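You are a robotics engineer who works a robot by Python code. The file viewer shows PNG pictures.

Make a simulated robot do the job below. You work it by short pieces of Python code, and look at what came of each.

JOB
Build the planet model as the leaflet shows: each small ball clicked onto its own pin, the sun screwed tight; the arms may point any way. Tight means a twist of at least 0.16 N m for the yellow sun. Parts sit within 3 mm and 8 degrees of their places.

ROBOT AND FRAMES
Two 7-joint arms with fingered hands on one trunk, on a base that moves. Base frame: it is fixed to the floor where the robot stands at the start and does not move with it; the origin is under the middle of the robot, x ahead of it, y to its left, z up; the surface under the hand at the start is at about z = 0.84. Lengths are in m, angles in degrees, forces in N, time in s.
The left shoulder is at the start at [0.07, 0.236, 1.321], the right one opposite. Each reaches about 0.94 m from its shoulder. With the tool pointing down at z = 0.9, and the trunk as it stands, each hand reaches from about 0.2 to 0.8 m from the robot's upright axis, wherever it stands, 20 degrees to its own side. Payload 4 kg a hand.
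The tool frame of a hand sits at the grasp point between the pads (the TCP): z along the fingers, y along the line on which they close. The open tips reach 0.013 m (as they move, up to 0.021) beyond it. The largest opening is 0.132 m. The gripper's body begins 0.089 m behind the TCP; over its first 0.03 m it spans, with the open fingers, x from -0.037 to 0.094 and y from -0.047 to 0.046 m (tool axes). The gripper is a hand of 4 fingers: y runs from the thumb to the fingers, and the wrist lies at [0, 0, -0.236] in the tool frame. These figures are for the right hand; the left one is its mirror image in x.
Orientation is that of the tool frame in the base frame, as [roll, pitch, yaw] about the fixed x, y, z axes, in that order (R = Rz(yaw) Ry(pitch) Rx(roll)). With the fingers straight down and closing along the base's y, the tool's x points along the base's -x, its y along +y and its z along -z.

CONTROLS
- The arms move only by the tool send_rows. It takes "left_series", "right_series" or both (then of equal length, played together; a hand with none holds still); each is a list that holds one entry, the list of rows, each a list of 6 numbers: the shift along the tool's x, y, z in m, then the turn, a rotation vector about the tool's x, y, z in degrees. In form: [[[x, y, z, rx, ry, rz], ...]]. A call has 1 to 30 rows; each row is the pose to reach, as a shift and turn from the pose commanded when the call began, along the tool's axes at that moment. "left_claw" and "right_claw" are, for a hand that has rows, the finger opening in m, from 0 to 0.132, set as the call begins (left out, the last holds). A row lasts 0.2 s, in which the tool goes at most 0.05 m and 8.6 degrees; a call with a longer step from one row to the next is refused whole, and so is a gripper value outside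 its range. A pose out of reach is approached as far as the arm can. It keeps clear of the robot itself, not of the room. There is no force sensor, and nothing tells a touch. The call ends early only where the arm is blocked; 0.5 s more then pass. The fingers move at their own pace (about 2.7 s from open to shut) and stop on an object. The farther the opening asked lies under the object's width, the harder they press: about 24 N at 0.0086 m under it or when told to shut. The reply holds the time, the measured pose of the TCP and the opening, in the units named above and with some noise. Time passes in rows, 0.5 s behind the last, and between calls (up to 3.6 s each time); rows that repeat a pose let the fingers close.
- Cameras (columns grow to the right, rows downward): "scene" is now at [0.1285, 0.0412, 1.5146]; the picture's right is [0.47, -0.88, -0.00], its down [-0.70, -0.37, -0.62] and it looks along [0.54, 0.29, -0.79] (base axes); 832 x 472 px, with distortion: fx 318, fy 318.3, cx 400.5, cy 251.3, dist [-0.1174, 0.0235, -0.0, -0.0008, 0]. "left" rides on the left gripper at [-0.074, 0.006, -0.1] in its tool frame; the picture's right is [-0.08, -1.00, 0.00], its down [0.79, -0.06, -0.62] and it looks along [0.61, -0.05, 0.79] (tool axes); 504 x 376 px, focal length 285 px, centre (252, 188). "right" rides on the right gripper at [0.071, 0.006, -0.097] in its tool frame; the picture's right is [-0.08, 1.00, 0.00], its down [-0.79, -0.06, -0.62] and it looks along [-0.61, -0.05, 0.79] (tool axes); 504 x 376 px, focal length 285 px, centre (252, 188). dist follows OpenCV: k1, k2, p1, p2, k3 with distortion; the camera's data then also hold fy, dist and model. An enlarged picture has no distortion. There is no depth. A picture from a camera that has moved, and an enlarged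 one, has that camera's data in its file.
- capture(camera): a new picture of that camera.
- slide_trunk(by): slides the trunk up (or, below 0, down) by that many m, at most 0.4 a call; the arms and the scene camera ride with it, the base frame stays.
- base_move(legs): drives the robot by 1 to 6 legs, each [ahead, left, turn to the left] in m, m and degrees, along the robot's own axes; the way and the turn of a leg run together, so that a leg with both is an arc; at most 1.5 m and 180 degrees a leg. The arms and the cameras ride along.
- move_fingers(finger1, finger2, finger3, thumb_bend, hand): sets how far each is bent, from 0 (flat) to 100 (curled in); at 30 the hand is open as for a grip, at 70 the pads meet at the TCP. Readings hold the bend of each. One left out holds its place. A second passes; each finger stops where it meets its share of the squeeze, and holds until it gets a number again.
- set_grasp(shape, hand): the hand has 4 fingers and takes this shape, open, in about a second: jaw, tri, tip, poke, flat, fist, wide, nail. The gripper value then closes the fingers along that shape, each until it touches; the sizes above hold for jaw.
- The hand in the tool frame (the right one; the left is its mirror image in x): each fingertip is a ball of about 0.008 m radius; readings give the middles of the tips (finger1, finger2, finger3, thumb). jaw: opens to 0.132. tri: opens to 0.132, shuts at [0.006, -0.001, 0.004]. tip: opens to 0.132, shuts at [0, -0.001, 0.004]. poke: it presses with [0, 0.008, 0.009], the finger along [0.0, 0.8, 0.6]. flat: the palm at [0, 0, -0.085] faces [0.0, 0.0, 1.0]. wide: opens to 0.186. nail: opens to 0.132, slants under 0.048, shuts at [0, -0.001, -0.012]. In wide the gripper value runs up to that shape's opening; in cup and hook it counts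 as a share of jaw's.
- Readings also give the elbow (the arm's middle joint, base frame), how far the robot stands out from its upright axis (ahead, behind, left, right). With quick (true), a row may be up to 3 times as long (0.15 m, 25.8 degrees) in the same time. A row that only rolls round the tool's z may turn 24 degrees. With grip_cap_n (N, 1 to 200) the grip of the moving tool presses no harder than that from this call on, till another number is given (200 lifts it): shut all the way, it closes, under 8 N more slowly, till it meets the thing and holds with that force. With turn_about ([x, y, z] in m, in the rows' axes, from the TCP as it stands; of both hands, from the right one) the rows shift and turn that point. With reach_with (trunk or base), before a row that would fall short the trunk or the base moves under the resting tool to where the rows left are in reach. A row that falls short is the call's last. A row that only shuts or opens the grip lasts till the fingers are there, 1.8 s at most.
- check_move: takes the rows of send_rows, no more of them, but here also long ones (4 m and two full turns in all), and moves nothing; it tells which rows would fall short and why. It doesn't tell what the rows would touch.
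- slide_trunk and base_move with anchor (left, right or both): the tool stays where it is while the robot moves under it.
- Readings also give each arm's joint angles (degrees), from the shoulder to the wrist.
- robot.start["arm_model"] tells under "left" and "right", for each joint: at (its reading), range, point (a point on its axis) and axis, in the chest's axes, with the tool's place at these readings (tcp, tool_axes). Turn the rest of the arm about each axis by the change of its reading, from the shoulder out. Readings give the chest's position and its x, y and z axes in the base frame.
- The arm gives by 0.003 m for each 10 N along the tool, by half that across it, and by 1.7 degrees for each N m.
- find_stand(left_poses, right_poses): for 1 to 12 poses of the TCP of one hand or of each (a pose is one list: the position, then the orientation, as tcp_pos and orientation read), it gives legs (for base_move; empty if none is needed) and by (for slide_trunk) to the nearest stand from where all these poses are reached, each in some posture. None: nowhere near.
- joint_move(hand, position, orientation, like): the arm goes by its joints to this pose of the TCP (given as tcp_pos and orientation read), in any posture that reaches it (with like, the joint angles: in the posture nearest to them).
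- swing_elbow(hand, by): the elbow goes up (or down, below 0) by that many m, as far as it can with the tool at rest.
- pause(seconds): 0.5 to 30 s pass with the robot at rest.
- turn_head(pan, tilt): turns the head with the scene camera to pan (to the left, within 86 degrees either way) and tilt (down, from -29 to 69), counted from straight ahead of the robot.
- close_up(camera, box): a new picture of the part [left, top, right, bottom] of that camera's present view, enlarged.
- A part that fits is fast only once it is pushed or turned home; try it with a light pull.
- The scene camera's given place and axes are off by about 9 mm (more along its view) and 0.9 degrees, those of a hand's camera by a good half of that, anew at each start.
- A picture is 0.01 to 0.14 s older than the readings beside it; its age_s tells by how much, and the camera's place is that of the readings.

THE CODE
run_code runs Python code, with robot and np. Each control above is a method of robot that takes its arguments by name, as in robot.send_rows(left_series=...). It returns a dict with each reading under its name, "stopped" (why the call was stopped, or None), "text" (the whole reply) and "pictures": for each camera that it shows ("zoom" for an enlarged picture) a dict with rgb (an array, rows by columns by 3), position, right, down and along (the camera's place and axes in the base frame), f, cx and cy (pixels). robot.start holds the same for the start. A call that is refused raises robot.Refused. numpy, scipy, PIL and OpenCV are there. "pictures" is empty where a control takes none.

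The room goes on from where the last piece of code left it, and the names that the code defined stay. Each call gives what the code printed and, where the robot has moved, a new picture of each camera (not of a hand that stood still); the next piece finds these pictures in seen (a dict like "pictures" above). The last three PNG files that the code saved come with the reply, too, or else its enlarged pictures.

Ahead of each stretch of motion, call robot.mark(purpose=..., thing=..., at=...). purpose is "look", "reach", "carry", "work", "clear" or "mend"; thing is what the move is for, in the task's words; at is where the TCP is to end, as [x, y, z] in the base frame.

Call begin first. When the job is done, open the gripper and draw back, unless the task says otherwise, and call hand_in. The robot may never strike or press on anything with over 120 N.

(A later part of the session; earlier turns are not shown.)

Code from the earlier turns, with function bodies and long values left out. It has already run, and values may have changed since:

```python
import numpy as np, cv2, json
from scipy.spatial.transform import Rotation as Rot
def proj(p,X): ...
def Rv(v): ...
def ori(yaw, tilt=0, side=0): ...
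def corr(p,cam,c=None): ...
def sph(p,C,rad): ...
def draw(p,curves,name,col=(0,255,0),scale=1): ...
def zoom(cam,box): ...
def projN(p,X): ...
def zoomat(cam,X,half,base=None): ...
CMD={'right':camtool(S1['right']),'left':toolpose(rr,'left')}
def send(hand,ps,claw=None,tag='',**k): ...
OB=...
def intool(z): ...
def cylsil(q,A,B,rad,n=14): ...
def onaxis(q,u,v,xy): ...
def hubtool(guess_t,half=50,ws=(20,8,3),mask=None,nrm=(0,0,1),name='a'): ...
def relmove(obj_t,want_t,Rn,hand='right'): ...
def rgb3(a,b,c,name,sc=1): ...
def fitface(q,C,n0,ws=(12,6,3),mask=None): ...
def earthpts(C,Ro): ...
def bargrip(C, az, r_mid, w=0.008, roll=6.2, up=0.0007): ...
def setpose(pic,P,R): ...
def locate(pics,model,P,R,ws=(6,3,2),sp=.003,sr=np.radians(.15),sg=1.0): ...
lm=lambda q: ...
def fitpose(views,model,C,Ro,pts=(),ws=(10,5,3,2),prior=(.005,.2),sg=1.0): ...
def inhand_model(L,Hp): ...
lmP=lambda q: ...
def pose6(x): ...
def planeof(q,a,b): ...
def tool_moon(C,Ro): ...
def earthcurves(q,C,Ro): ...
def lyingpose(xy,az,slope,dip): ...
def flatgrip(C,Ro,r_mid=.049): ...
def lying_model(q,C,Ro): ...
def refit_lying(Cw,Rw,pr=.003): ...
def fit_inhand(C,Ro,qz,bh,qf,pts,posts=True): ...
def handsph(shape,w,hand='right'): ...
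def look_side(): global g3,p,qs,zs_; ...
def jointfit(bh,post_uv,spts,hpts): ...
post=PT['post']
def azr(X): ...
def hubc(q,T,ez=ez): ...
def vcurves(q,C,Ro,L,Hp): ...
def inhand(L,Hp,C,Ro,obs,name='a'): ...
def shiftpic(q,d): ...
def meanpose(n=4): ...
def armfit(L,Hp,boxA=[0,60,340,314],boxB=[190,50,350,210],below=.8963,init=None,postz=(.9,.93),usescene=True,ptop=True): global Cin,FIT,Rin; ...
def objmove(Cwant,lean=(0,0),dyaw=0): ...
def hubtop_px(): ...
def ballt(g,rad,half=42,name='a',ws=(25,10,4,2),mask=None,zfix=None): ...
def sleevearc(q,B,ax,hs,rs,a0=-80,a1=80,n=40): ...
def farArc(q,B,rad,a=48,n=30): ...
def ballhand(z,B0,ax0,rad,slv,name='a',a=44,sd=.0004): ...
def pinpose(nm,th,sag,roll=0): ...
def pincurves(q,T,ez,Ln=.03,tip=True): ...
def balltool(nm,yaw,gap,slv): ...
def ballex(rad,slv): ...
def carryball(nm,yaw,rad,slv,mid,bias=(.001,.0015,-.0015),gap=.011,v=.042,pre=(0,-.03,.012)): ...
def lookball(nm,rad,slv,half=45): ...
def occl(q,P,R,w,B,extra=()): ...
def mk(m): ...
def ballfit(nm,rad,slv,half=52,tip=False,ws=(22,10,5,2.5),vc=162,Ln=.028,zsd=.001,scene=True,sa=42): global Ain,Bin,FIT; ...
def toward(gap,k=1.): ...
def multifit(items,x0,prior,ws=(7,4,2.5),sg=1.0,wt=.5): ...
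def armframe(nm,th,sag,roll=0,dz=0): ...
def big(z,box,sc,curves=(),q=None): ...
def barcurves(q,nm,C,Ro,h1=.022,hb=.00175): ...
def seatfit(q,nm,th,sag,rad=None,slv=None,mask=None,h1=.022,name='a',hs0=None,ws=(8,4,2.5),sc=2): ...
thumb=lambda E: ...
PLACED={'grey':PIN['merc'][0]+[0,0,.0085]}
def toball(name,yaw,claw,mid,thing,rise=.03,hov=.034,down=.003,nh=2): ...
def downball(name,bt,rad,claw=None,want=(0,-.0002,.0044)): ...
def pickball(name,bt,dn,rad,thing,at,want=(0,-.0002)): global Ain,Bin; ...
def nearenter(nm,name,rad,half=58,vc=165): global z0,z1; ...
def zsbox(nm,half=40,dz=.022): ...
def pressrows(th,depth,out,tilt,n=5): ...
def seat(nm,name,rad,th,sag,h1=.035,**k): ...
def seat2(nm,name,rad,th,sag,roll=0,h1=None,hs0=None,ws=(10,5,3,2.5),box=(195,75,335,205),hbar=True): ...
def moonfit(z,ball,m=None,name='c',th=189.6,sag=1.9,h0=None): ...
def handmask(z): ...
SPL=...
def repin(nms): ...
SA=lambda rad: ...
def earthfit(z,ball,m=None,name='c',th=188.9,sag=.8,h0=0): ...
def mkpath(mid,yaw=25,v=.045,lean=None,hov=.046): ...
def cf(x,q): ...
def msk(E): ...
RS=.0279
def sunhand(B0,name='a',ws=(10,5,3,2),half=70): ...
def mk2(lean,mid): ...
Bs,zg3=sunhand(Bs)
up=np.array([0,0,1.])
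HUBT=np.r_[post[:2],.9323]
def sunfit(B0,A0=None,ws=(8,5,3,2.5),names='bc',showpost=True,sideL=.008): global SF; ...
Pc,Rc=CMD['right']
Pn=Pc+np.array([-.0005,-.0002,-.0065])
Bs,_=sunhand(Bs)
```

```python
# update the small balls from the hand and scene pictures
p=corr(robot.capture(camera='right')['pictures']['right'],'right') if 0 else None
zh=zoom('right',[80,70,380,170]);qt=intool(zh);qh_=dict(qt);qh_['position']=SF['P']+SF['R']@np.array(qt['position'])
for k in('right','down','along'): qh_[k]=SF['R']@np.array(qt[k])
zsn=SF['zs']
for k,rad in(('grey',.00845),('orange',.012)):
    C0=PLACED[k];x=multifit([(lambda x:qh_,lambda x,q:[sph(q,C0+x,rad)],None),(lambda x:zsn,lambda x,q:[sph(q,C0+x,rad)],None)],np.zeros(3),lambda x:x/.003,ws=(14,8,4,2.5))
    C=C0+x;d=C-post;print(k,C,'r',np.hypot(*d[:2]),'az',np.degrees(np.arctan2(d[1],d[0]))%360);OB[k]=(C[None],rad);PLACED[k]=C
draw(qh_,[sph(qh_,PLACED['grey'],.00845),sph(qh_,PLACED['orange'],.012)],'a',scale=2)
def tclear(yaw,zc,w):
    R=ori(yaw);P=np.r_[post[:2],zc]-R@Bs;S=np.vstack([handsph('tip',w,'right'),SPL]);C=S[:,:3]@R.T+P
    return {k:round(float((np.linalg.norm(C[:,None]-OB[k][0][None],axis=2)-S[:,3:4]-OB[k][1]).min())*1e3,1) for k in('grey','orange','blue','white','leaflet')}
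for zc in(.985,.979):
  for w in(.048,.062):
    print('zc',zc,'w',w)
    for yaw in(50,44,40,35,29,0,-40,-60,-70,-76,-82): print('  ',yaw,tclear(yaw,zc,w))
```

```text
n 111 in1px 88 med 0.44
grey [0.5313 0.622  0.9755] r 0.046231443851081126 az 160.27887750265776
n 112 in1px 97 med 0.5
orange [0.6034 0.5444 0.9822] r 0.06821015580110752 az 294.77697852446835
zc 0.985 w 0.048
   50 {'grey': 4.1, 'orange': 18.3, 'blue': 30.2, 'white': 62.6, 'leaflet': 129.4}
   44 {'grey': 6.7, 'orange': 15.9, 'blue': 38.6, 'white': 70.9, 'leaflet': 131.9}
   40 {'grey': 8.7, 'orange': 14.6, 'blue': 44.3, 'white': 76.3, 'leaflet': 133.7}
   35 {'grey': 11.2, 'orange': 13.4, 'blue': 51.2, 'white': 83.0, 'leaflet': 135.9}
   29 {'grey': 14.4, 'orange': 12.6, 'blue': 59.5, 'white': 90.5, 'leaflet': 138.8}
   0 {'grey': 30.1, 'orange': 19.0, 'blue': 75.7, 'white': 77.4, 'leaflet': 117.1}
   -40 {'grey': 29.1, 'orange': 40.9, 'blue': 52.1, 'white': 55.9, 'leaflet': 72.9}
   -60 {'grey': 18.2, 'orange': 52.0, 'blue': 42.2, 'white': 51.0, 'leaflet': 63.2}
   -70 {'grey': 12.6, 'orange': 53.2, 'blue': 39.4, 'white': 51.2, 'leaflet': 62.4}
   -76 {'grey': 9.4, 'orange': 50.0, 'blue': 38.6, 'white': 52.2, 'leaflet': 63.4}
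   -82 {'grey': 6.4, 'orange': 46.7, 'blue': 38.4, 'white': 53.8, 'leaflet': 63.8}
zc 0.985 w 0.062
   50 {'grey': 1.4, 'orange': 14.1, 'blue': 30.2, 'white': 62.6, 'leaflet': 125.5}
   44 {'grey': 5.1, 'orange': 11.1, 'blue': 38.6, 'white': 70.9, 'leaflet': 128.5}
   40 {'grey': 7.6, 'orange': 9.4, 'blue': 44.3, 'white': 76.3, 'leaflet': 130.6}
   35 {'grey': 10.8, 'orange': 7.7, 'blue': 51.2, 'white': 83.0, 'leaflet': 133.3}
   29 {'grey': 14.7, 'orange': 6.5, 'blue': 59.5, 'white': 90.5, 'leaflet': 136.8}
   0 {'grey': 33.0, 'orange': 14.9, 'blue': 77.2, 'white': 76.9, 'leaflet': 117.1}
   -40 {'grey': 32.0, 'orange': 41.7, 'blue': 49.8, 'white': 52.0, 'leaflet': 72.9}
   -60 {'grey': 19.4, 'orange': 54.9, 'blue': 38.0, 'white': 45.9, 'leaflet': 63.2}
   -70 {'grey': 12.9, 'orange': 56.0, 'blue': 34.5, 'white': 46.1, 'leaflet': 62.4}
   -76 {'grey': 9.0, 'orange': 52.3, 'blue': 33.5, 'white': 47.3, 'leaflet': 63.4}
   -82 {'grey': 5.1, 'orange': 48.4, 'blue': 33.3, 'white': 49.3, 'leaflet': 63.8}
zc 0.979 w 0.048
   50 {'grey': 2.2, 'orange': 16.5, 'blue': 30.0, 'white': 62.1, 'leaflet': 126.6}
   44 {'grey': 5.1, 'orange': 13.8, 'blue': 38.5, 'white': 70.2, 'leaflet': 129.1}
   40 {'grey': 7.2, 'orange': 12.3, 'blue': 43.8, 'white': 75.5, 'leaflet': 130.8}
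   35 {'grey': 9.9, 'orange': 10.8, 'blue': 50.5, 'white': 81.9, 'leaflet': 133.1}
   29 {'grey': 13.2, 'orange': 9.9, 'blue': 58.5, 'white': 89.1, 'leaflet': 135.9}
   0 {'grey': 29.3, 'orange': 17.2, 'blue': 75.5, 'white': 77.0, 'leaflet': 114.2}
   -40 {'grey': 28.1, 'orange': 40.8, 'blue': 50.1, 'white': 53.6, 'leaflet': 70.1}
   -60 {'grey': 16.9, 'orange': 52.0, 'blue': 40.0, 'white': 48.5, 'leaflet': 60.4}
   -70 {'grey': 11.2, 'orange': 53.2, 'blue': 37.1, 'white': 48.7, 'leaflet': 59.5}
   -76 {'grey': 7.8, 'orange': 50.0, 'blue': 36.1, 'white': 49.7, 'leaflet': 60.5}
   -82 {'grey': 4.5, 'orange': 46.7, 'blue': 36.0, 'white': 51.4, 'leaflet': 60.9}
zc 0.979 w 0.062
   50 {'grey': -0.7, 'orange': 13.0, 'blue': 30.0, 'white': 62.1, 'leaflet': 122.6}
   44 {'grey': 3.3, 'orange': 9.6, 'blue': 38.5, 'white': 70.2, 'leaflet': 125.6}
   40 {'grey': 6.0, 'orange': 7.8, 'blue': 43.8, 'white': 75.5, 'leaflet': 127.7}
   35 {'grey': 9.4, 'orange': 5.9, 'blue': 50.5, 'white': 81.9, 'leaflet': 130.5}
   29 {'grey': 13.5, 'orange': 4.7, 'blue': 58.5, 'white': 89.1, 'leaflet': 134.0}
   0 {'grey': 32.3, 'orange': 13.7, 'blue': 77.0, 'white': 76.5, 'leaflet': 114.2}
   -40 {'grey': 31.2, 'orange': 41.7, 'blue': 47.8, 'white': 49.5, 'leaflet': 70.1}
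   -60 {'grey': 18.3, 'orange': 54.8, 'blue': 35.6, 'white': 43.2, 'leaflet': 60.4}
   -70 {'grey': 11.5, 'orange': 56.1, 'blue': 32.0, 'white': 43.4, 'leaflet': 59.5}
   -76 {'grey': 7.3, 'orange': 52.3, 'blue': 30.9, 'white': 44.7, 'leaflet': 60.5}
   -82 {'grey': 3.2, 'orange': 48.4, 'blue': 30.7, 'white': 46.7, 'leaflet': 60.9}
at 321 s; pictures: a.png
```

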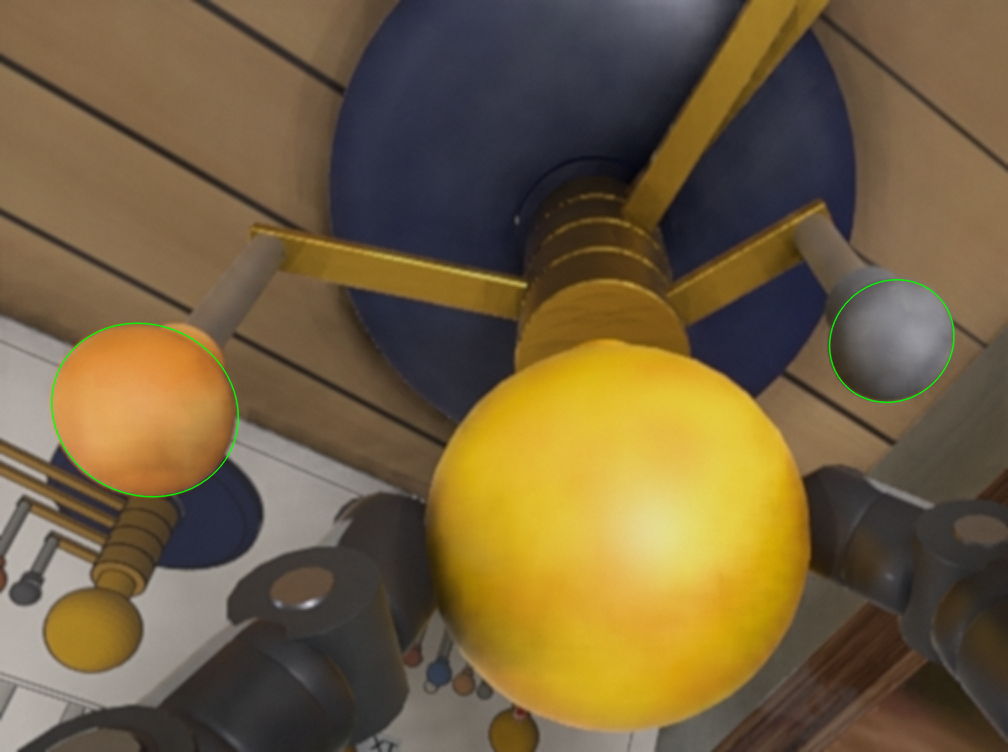

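```python
Pc,Rc=CMD['right'];Pn=Pc+np.array([-.0001,-.0001,-.005])
r=send('right',[(Pn+[0,0,z],Rc) for z in(.0033,.0016,0)],tag='down post')
Bs,_=sunhand(Bs);sunfit(Bs,SF['A'],showpost=False)
```

```text
down post t 321.6 stopped None | cmd [0.5752 0.6082 0.9884] read-cmd mm [-0.8 -1.9  4.2] deg [ 0.28 -0.15 -0.3 ] w 0.0473
   cam-cmd mm [-1.28 -2.5   3.28] deg [ 0.24 -0.15 -0.1 ]
   tips [[0.0227, 0.0785, 0.0043], [-0.0002, 0.0314, 0.0054], [-0.022, 0.0779, 0.0033], [-0.0004, -0.0333, 0.0044]] q [105.4, -2.3, -121.2, 61.4, -68.2, 28.1, 51.0]
sun in tool [-0.43 -0.43  4.31] (30, 60, 0.25)
n 184 in1px 173 med 0.24
tool-meas [ 0.24  0.24 -0.65] tool-cmd [-0.94 -2.15  2.82] B [-0.43 -0.39  4.34] A deg [ 0.56 -0.03] scene shift [ 0.71 -0.12] hubR 17.05
centre-post [ 0.   -0.26 38.44] MOUTH-post [-0.15 -0.4  -8.06] axis tilt deg [-0.18 -0.18]
at 322 s; pictures: scene, right, a.png, b.png, c.png
```

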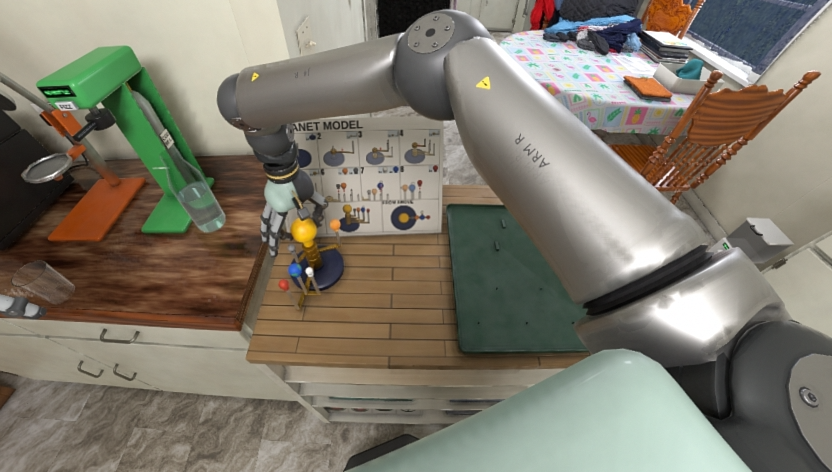

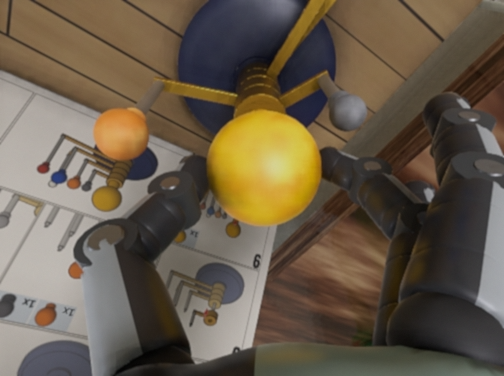

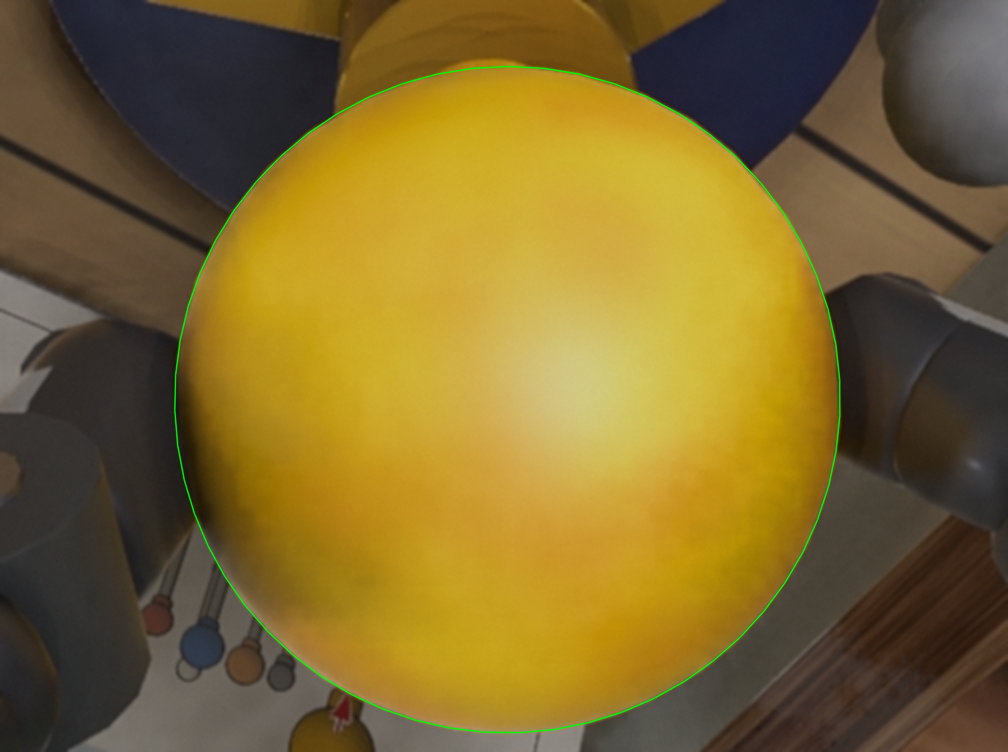

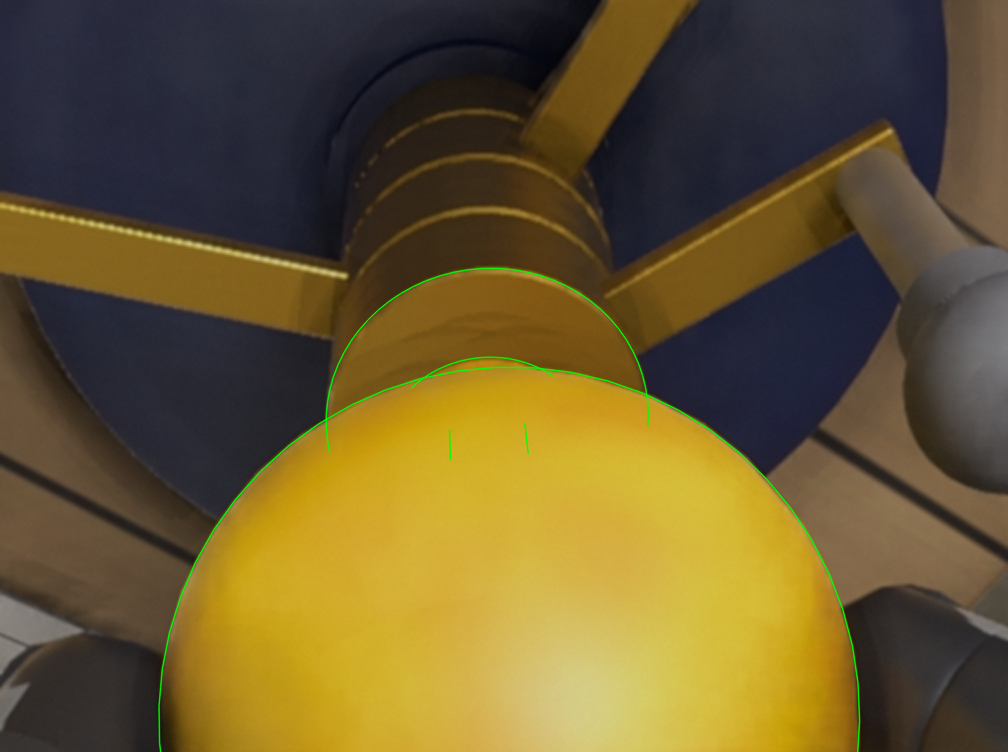

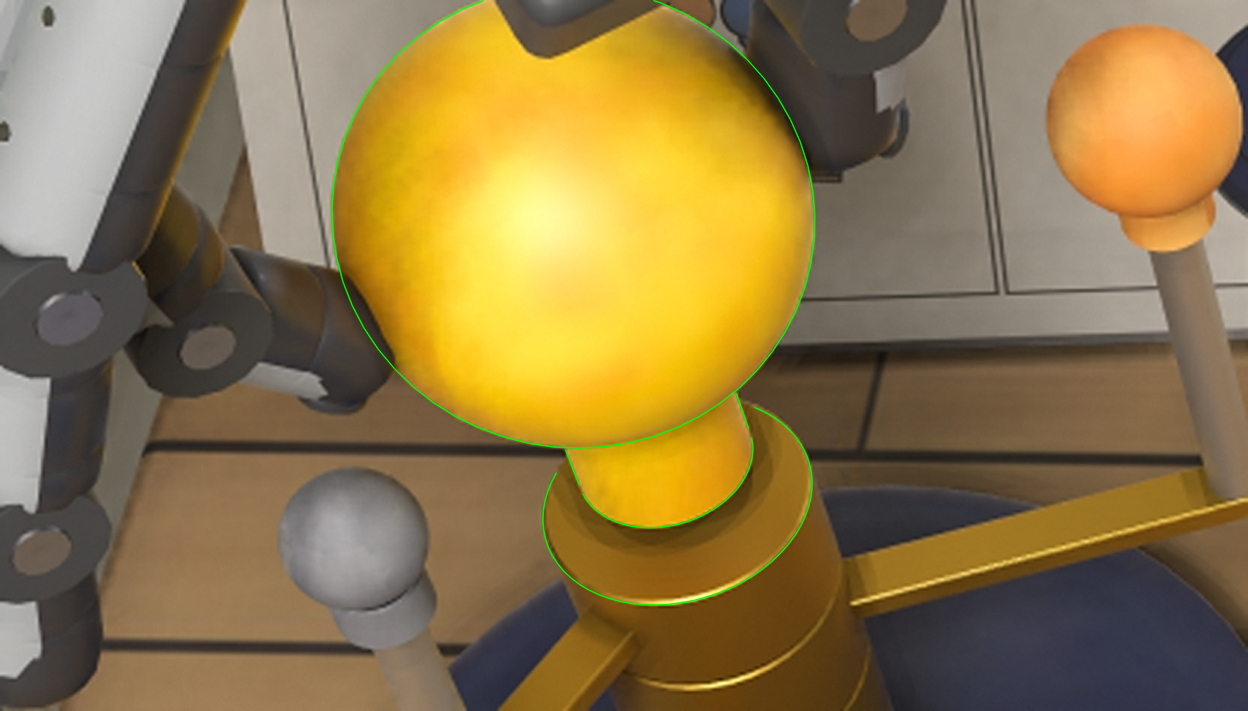

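```python
SZ=[post[2]+.03844]
def sunz(name='c',ws=(8,5,3,2.5),show=True):
    zsn=corr(zoomat('scene',post+[0,0,.008],34),'scene');z0_=SZ[-1]
    def qs(x):
        q=dict(zsn);q['position']=np.array(zsn['position'])+np.array(zsn['right'])*x[0]+np.array(zsn['down'])*x[1];return q
    def cs(x,q):
        C=np.r_[post[:2]+x[3:5],z0_+x[2]];M=np.r_[post[:2]+x[5:7],z0_+x[2]-.0465];ax=(M-C)/np.linalg.norm(M-C)
        return [sph(q,C,RS),sleevearc(q,C,ax,.0465,.01098,-85,85,30)]+cylsil(q,C+ax*.0385,C+ax*.0455,.01098,8)+[sleevearc(q,HUBT,up,-.0003,.01705,-130,130,50)]
    x=multifit([(qs,cs,None)],np.r_[.0006,0,np.zeros(5)],lambda x:np.r_[x[:2]/.002,x[2]/.005,x[3:5]/.0002,x[5:7]/.0001],ws=ws)
    SZ.append(z0_+x[2]);print('   sun z',round(SZ[-1],5),'gap to hub mm',round((SZ[-1]-.0465-.9323)*1e3,2),'step',round(x[2]*1e3,2),'lat',np.round(x[3:]*1e3,2),'shift',np.round(x[:2]*1e3,2))
    if show: q=qs(x);draw(q,cs(x,q),name,scale=1.5)
    return zsn
zref=sunz(show=False)
AXC=CMD['right'][0]+CMD['right'][1]@np.array([-.0004,-.0004,0]);print(AXC)   # commanded axis point (z = TCP height)
def spose(yaw,z): R=ori(yaw);return (np.r_[AXC[:2],z]-R@np.array([-.0004,-.0004,0]),R)
def turnrows(y0,y1,za,zb,fr=(.08,.24,.42,.6,.77,.91,1)): return [spose(y0+(y1-y0)*f,za+(zb-za)*f) for f in fr]
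def basez(): return corr(zoomat('scene',np.array([.56,.6,.88]),60),'scene')
b0=basez()
robot.mark(purpose='work',thing='screw the yellow sun onto the post',at=[0.575,0.608,0.98])
ZC=CMD['right'][0][2]
try: r=send('right',turnrows(44,-74,ZC,ZC-.0008),tag='stroke 1');ZC-=.0008
except robot.Refused as e: print('refused',e)
Bs,zh1=sunhand(Bs);sunz();b1=basez();rgb3(b0,b1,b1,'b',1.5)
```

```text
n 137 in1px 128 med 0.27
   sun z 0.98651 gap to hub mm 7.71 step -0.33 lat [ 0.09  0.04  0.01 -0.07] shift [ 0.5  -0.21]
[0.5757 0.6082 0.9884]
stroke 1 t 323.3 stopped None | cmd [0.576  0.6087 0.9876] read-cmd mm [ 0.1 -1.3  5.2] deg [ 0.34 -0.11 -0.2 ] w 0.0472
   cam-cmd mm [-2.79 -0.96  3.25] deg [ 0.41 -0.09 -0.25]
   tips [[0.0227, 0.0785, 0.0043], [-0.0002, 0.0314, 0.0054], [-0.0229, 0.0773, 0.0026], [-0.0003, -0.0338, 0.0034]] q [99.3, -1.0, -109.7, 56.2, -78.0, 18.5, 161.7]
sun in tool [-0.57 -0.86  4.12] (26, 60, 0.04)
n 107 in1px 97 med 0.26
   sun z 0.98619 gap to hub mm 7.39 step -0.32 lat [ 0.1   0.01  0.01 -0.06] shift [ 0.22 -0.22]
at 323 s; pictures: scene, right, a.png, c.png, b.png
```

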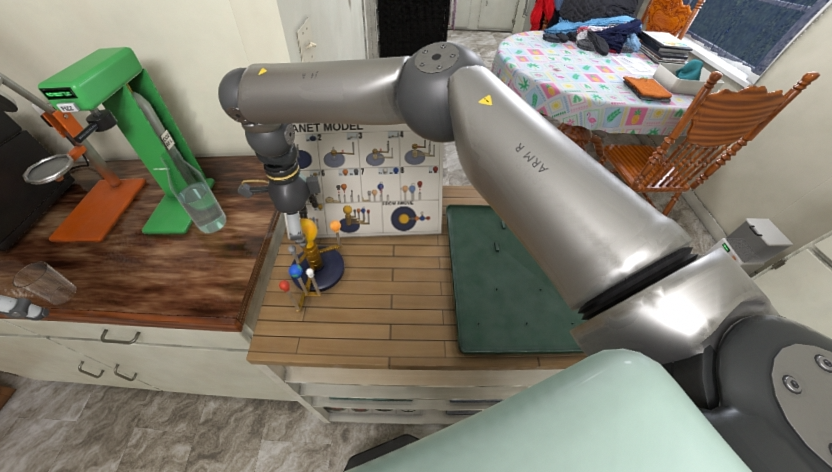

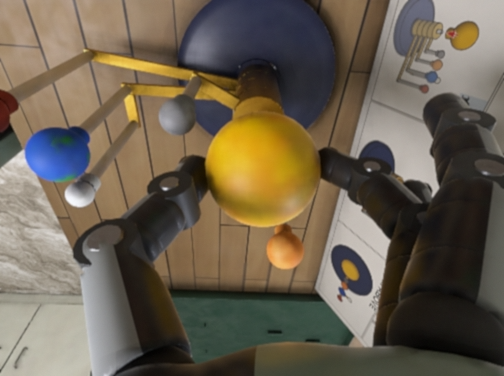

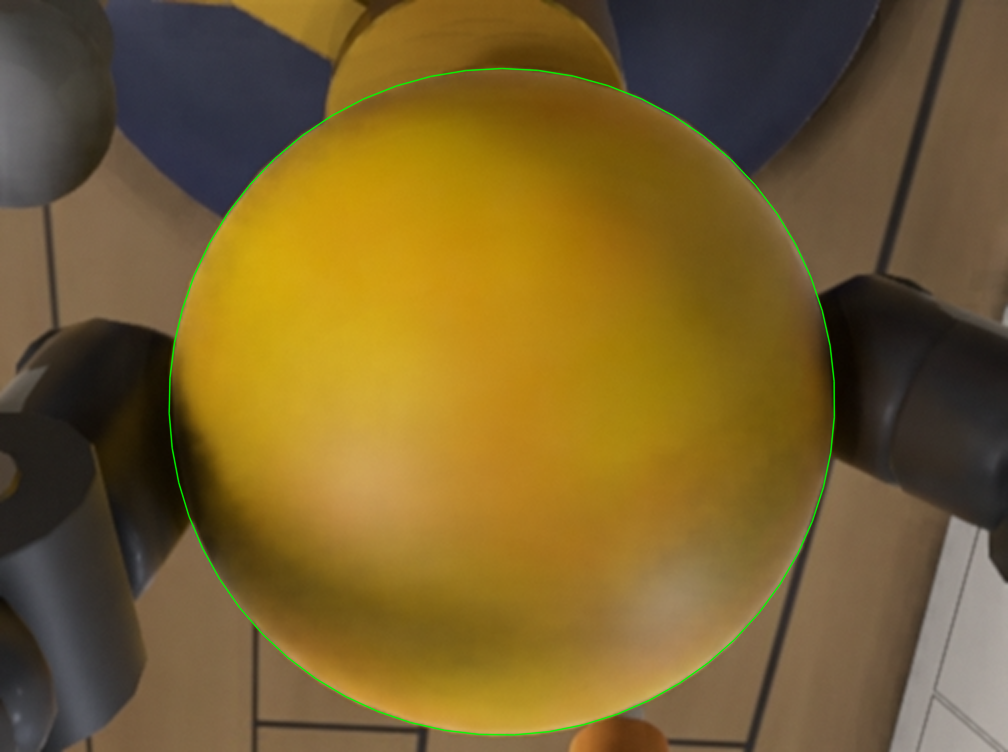

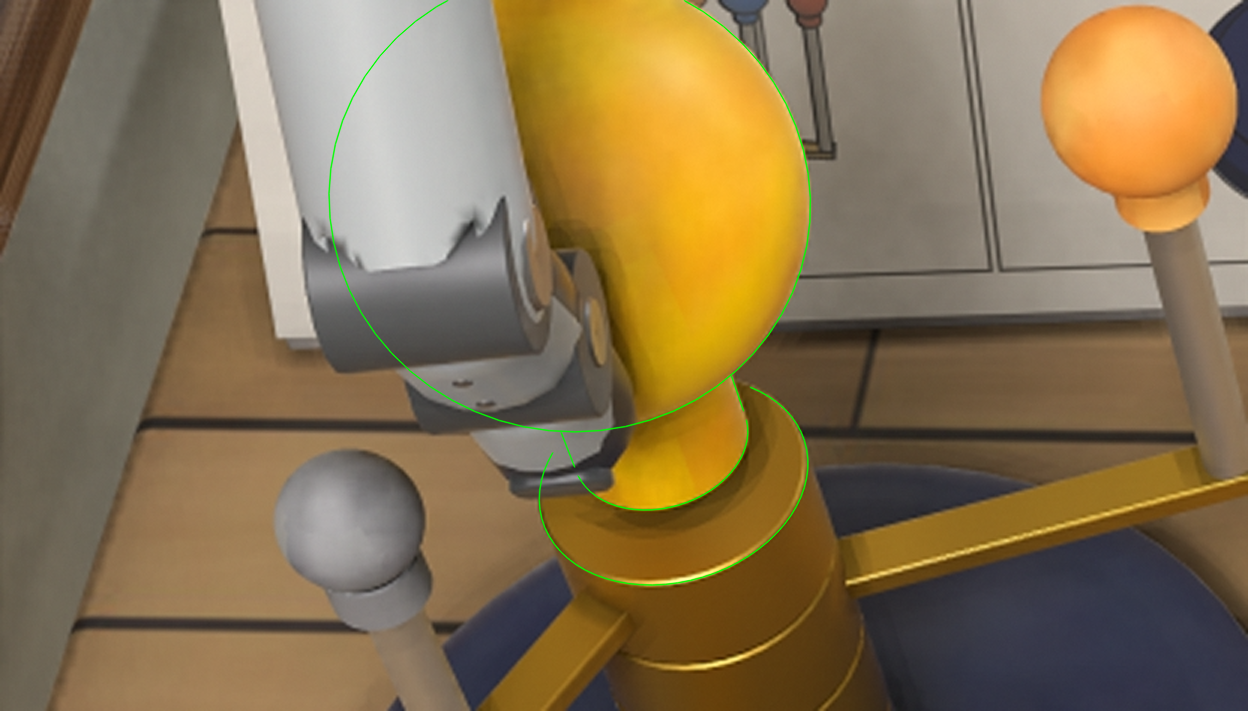

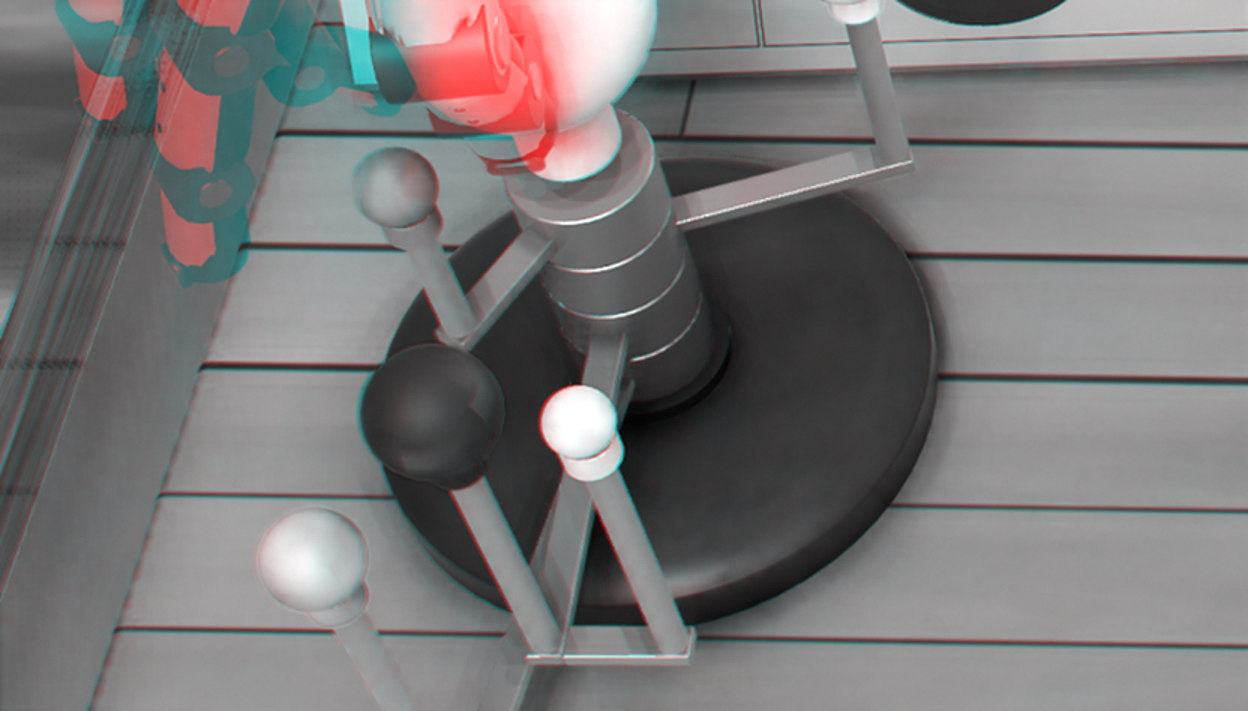

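```python
import io,contextlib
Y0,Y1=41,-76
def qsend(ps,claw,tag,**k):
    with contextlib.redirect_stdout(io.StringIO()): r=send('right',ps,claw=claw,tag=tag,**k)
    Pm,Rm,sd=meanpose(2);Pc,Rc=CMD['right']
    print(tag,'t',r['t'],r['stopped'],'d mm',np.round((Pm-Pc)*1e3,1),'deg',np.round(np.degrees(Rot.from_matrix(Rm@Rc.T).as_rotvec()),2),'w',r['right_gripper_width'],'tips',r['right_fingertips'][1],r['right_fingertips'][3],r['right_fingertips'][0][1],'j7',r['right_joint angles'][6])
    assert r['stopped'] is None
    return r
def curyaw():
    R=CMD['right'][1];return float(np.degrees(np.arctan2(-R[1,0],-R[0,0])))
def back(y0=None,claw=.059):
    y0=Y0 if y0 is None else y0;ya=curyaw();za=CMD['right'][0][2];zb=SZ[-1]+.004
    fr=(.02,.16,.36,.56,.76,.93,1);fz=(.5,1,1,1,1,1,1)
    return qsend([spose(ya+(y0-ya)*f,za+(zb-za)*g) for f,g in zip(fr,fz)],claw,'back')
def stroke(claw=.0472,y1=None,dz=.0012):
    y1=Y1 if y1 is None else y1;ya=curyaw();za=CMD['right'][0][2]
    fr=(.004,.03,.18,.38,.58,.78,.94,1)
    return qsend([spose(ya+(y1-ya)*f,za-dz*min(1,f*2)) for f in fr],claw,'stroke')
def quiet(f,*a,**k):
    s=io.StringIO()
    with contextlib.redirect_stdout(s): o=f(*a,**k)
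    print(s.getvalue().strip().split('\n')[-1]);return o
print(curyaw())
r=back();zo=quiet(sunz,name='a');Bo,zho=quiet(sunhand,np.array([-.0004,-.0004,.0055]),name='c')
r=stroke();quiet(sunz,name='b')
```

```text
-74.0
back t 325.1 None d mm [-1.6 -0.8  2.5] deg [ 0.07 -0.04  0.25] w 0.0592 tips [0.0, 0.0372, 0.0048] [-0.0008, -0.0396, 0.0039] 0.1016 j7 59.0
   sun z 0.98625 gap to hub mm 7.45 step 0.06 lat [ 0.09  0.03  0.01 -0.07] shift [ 0.37 -0.21]
sun in tool [ 0.17 -0.77  4.57] (31, 60, 0.21)
stroke t 327.2 None d mm [-1.1 -0.8  3.1] deg [-0.05 -0.22 -0.37] w 0.0484 tips [0.0001, 0.0321, 0.0049] [0.0001, -0.0341, 0.0045] 0.0851 j7 163.6
   sun z 0.98593 gap to hub mm 7.13 step -0.32 lat [ 0.07  0.01  0.01 -0.05] shift [ 0.28 -0.26]
at 327 s; pictures: scene, a.png, c.png, b.png
```

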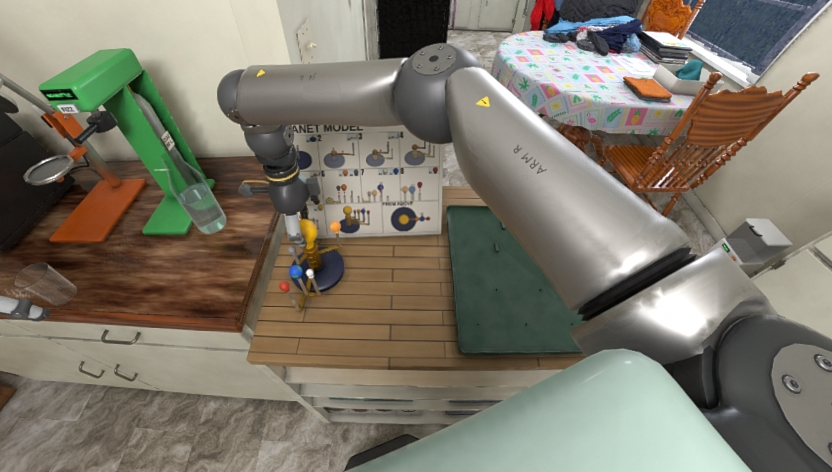

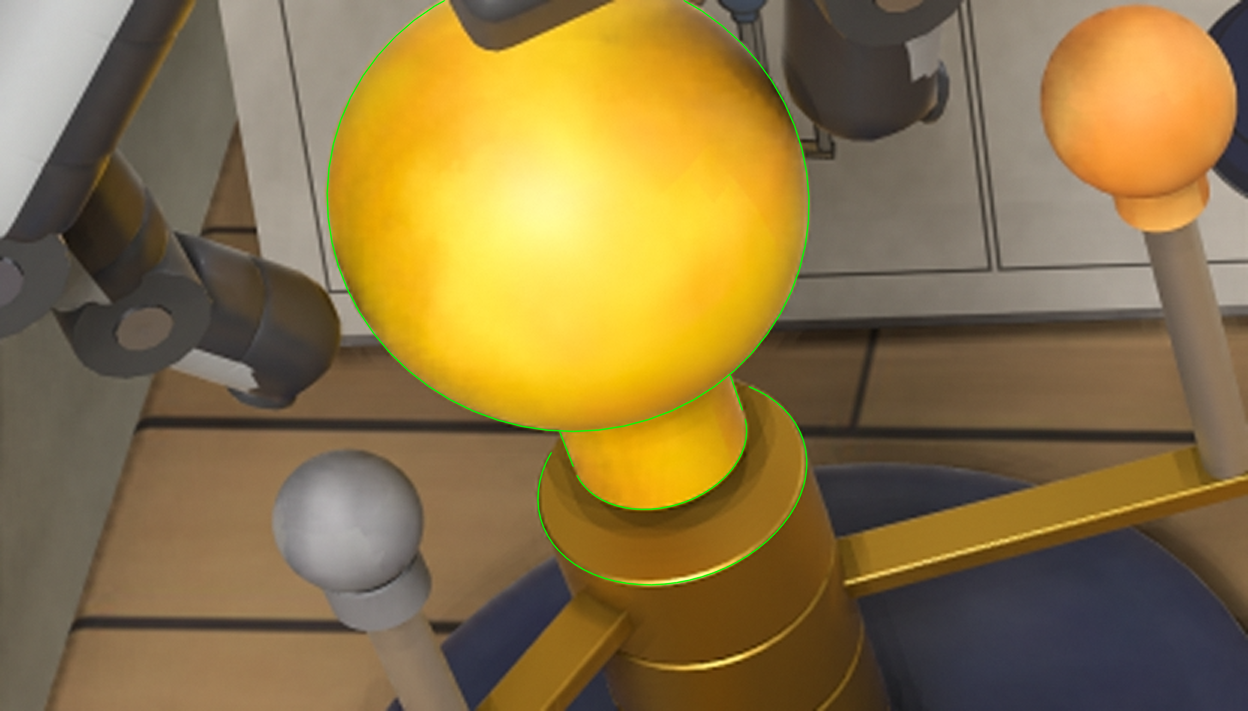

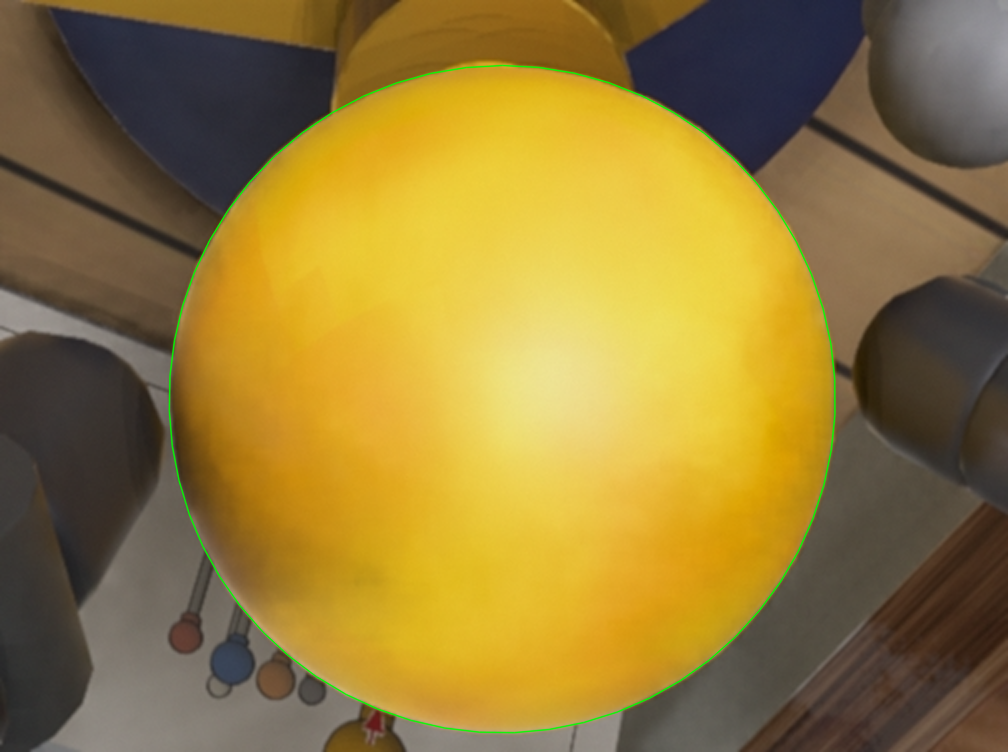

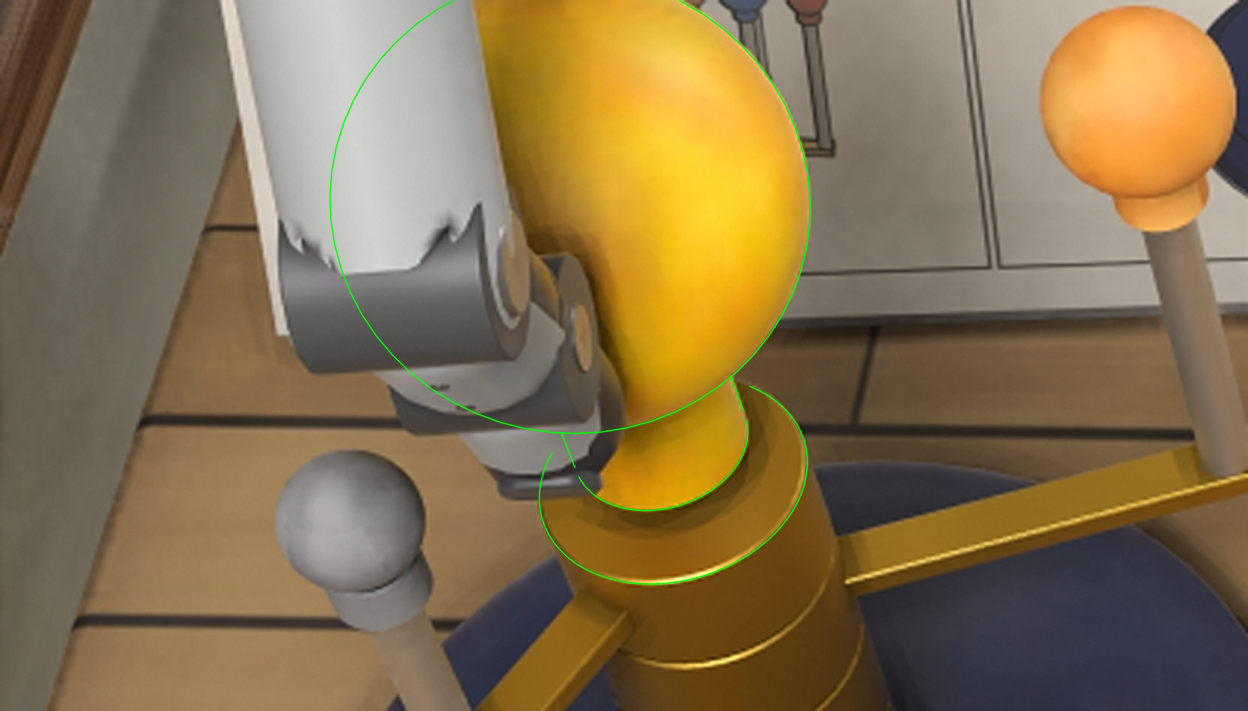

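```python
from scipy.ndimage import map_coordinates,gaussian_filter
LAT=np.radians(np.arange(15,80,1.5));LON=np.radians(np.arange(0,360,1.))
def unwrap(z,B,yaw):
    q=intool(z);R=ori(yaw);la,lo=np.meshgrid(LAT,LON,indexing='ij');n=np.stack([np.cos(la)*np.cos(lo),np.cos(la)*np.sin(lo),np.sin(la)],-1)@R
    X=B+n*RS;v=np.array(q['position'])-X;v/=np.linalg.norm(v,axis=-1,keepdims=True);c=(v*n).sum(-1)
    uv=projN(q,X.reshape(-1,3));im=gaussian_filter(z['rgb'].astype(float),(2,2,0))
    S=np.stack([map_coordinates(im[...,k],[uv[:,1]-.5,uv[:,0]-.5],order=1) for k in range(3)],-1).reshape(*la.shape,3)
    h=(S[...,1]-S[...,2])/np.maximum(S[...,0]-S[...,2],1);w=((c>.35)&(S[...,0]<252)&(S[...,0]>70)).astype(float)
    lp=gaussian_filter(h*w,(12,22),mode=('nearest','wrap'))/np.maximum(gaussian_filter(w,(12,22),mode=('nearest','wrap')),1e-3)
    return (h-lp)*w,w*np.cos(la)
def rotbetween(U0,U1):
    cs=[]
    for s in range(360):
        a=np.roll(U0[0],-s,1);w=np.roll(U0[1],-s,1)*U1[1];b=U1[0];cs.append((a*b*w).sum()/np.sqrt((a*a*w).sum()*(b*b*w).sum()+1e-12))
    cs=np.array(cs);k=cs.argmax();d=(cs[k-1]-cs[(k+1)%360])/2/(cs[k-1]-2*cs[k]+cs[(k+1)%360]);return round(float((k+d+90)%360-90),1),round(float(cs[k]),2)
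def sunU(name='c'):
    with contextlib.redirect_stdout(io.StringIO()): B,z=sunhand(np.array([-.0003,-.0006,.0047]),name=name)
    return unwrap(z,B,curyaw()),B
Uo=unwrap(zho,Bo,41);U0=unwrap(zg3,np.array([-.00062,-.00051,.00475]),44);print('stroke 1 net',rotbetween(U0,Uo))
Us,B_=sunU();print('stroke 2 (in grip)',rotbetween(Uo,Us),B_*1e3)
NET=[118]
def cycle(n,claw=.0472,stopgap=.0011):
    global Uo,Us
    for i in range(n):
        r=back(claw=.0615);quiet(sunz,name='a');U,B_=sunU();a=rotbetween(Uo,U);NET.append(a[0]);Uo=U;print('   net turn of last cycle',a,'total',round(sum(NET)),'B',np.round(B_*1e3,1))
        if SZ[-1]-.0465-.9323<stopgap or a[0]<85: print('PAUSE');return
        r=stroke(claw=claw);Us,B_=sunU();a=rotbetween(Uo,Us);print('   turn in stroke',a,'B',np.round(B_*1e3,1));SZ.append(SZ[-1]-.00035)
        if a[0]<85: print('SLIP?');return
cycle(3);b1=basez();rgb3(b0,b1,b1,'b',1.5)
```

```text
stroke 1 net (83.9, 0.5)
stroke 2 (in grip) (110.8, 0.8) [-0.2739 -0.5275  4.8378]
back t 329.1 None d mm [-1.8 -1.2  2.4] deg [-0.    0.04  0.12] w 0.0617 tips [0.0003, 0.0379, 0.0041] [-0.0002, -0.0412, 0.0048] 0.102 j7 60.4
   sun z 0.98591 gap to hub mm 7.11 step -0.02 lat [ 0.1   0.02  0.01 -0.07] shift [ 0.41 -0.22]
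   net turn of last cycle (93.9, 0.49) total 212 B [-0.6 -0.8  5. ]
stroke t 331.1 None d mm [-1.4 -2.3  3.7] deg [-0.09  0.09 -0.16] w 0.0489 tips [-0.0003, 0.032, 0.0041] [0.0, -0.0336, 0.0027] 0.0865 j7 163.9
   turn in stroke (90.8, 0.75) B [-0.2 -0.4  4.5]
back t 332.9 None d mm [-1.4 -0.4  2.5] deg [-0.17  0.14  0.19] w 0.0608 tips [0.0001, 0.039, 0.0048] [0.0003, -0.04, 0.0028] 0.1026 j7 60.6
   sun z 0.98563 gap to hub mm 6.83 step 0.07 lat [ 0.08  0.03  0.01 -0.07] shift [ 0.46 -0.25]
   net turn of last cycle (74.4, 0.55) total 286 B [-0.2 -1.3  4.8]
PAUSE
at 333 s; pictures: scene, right, a.png, c.png, b.png
```

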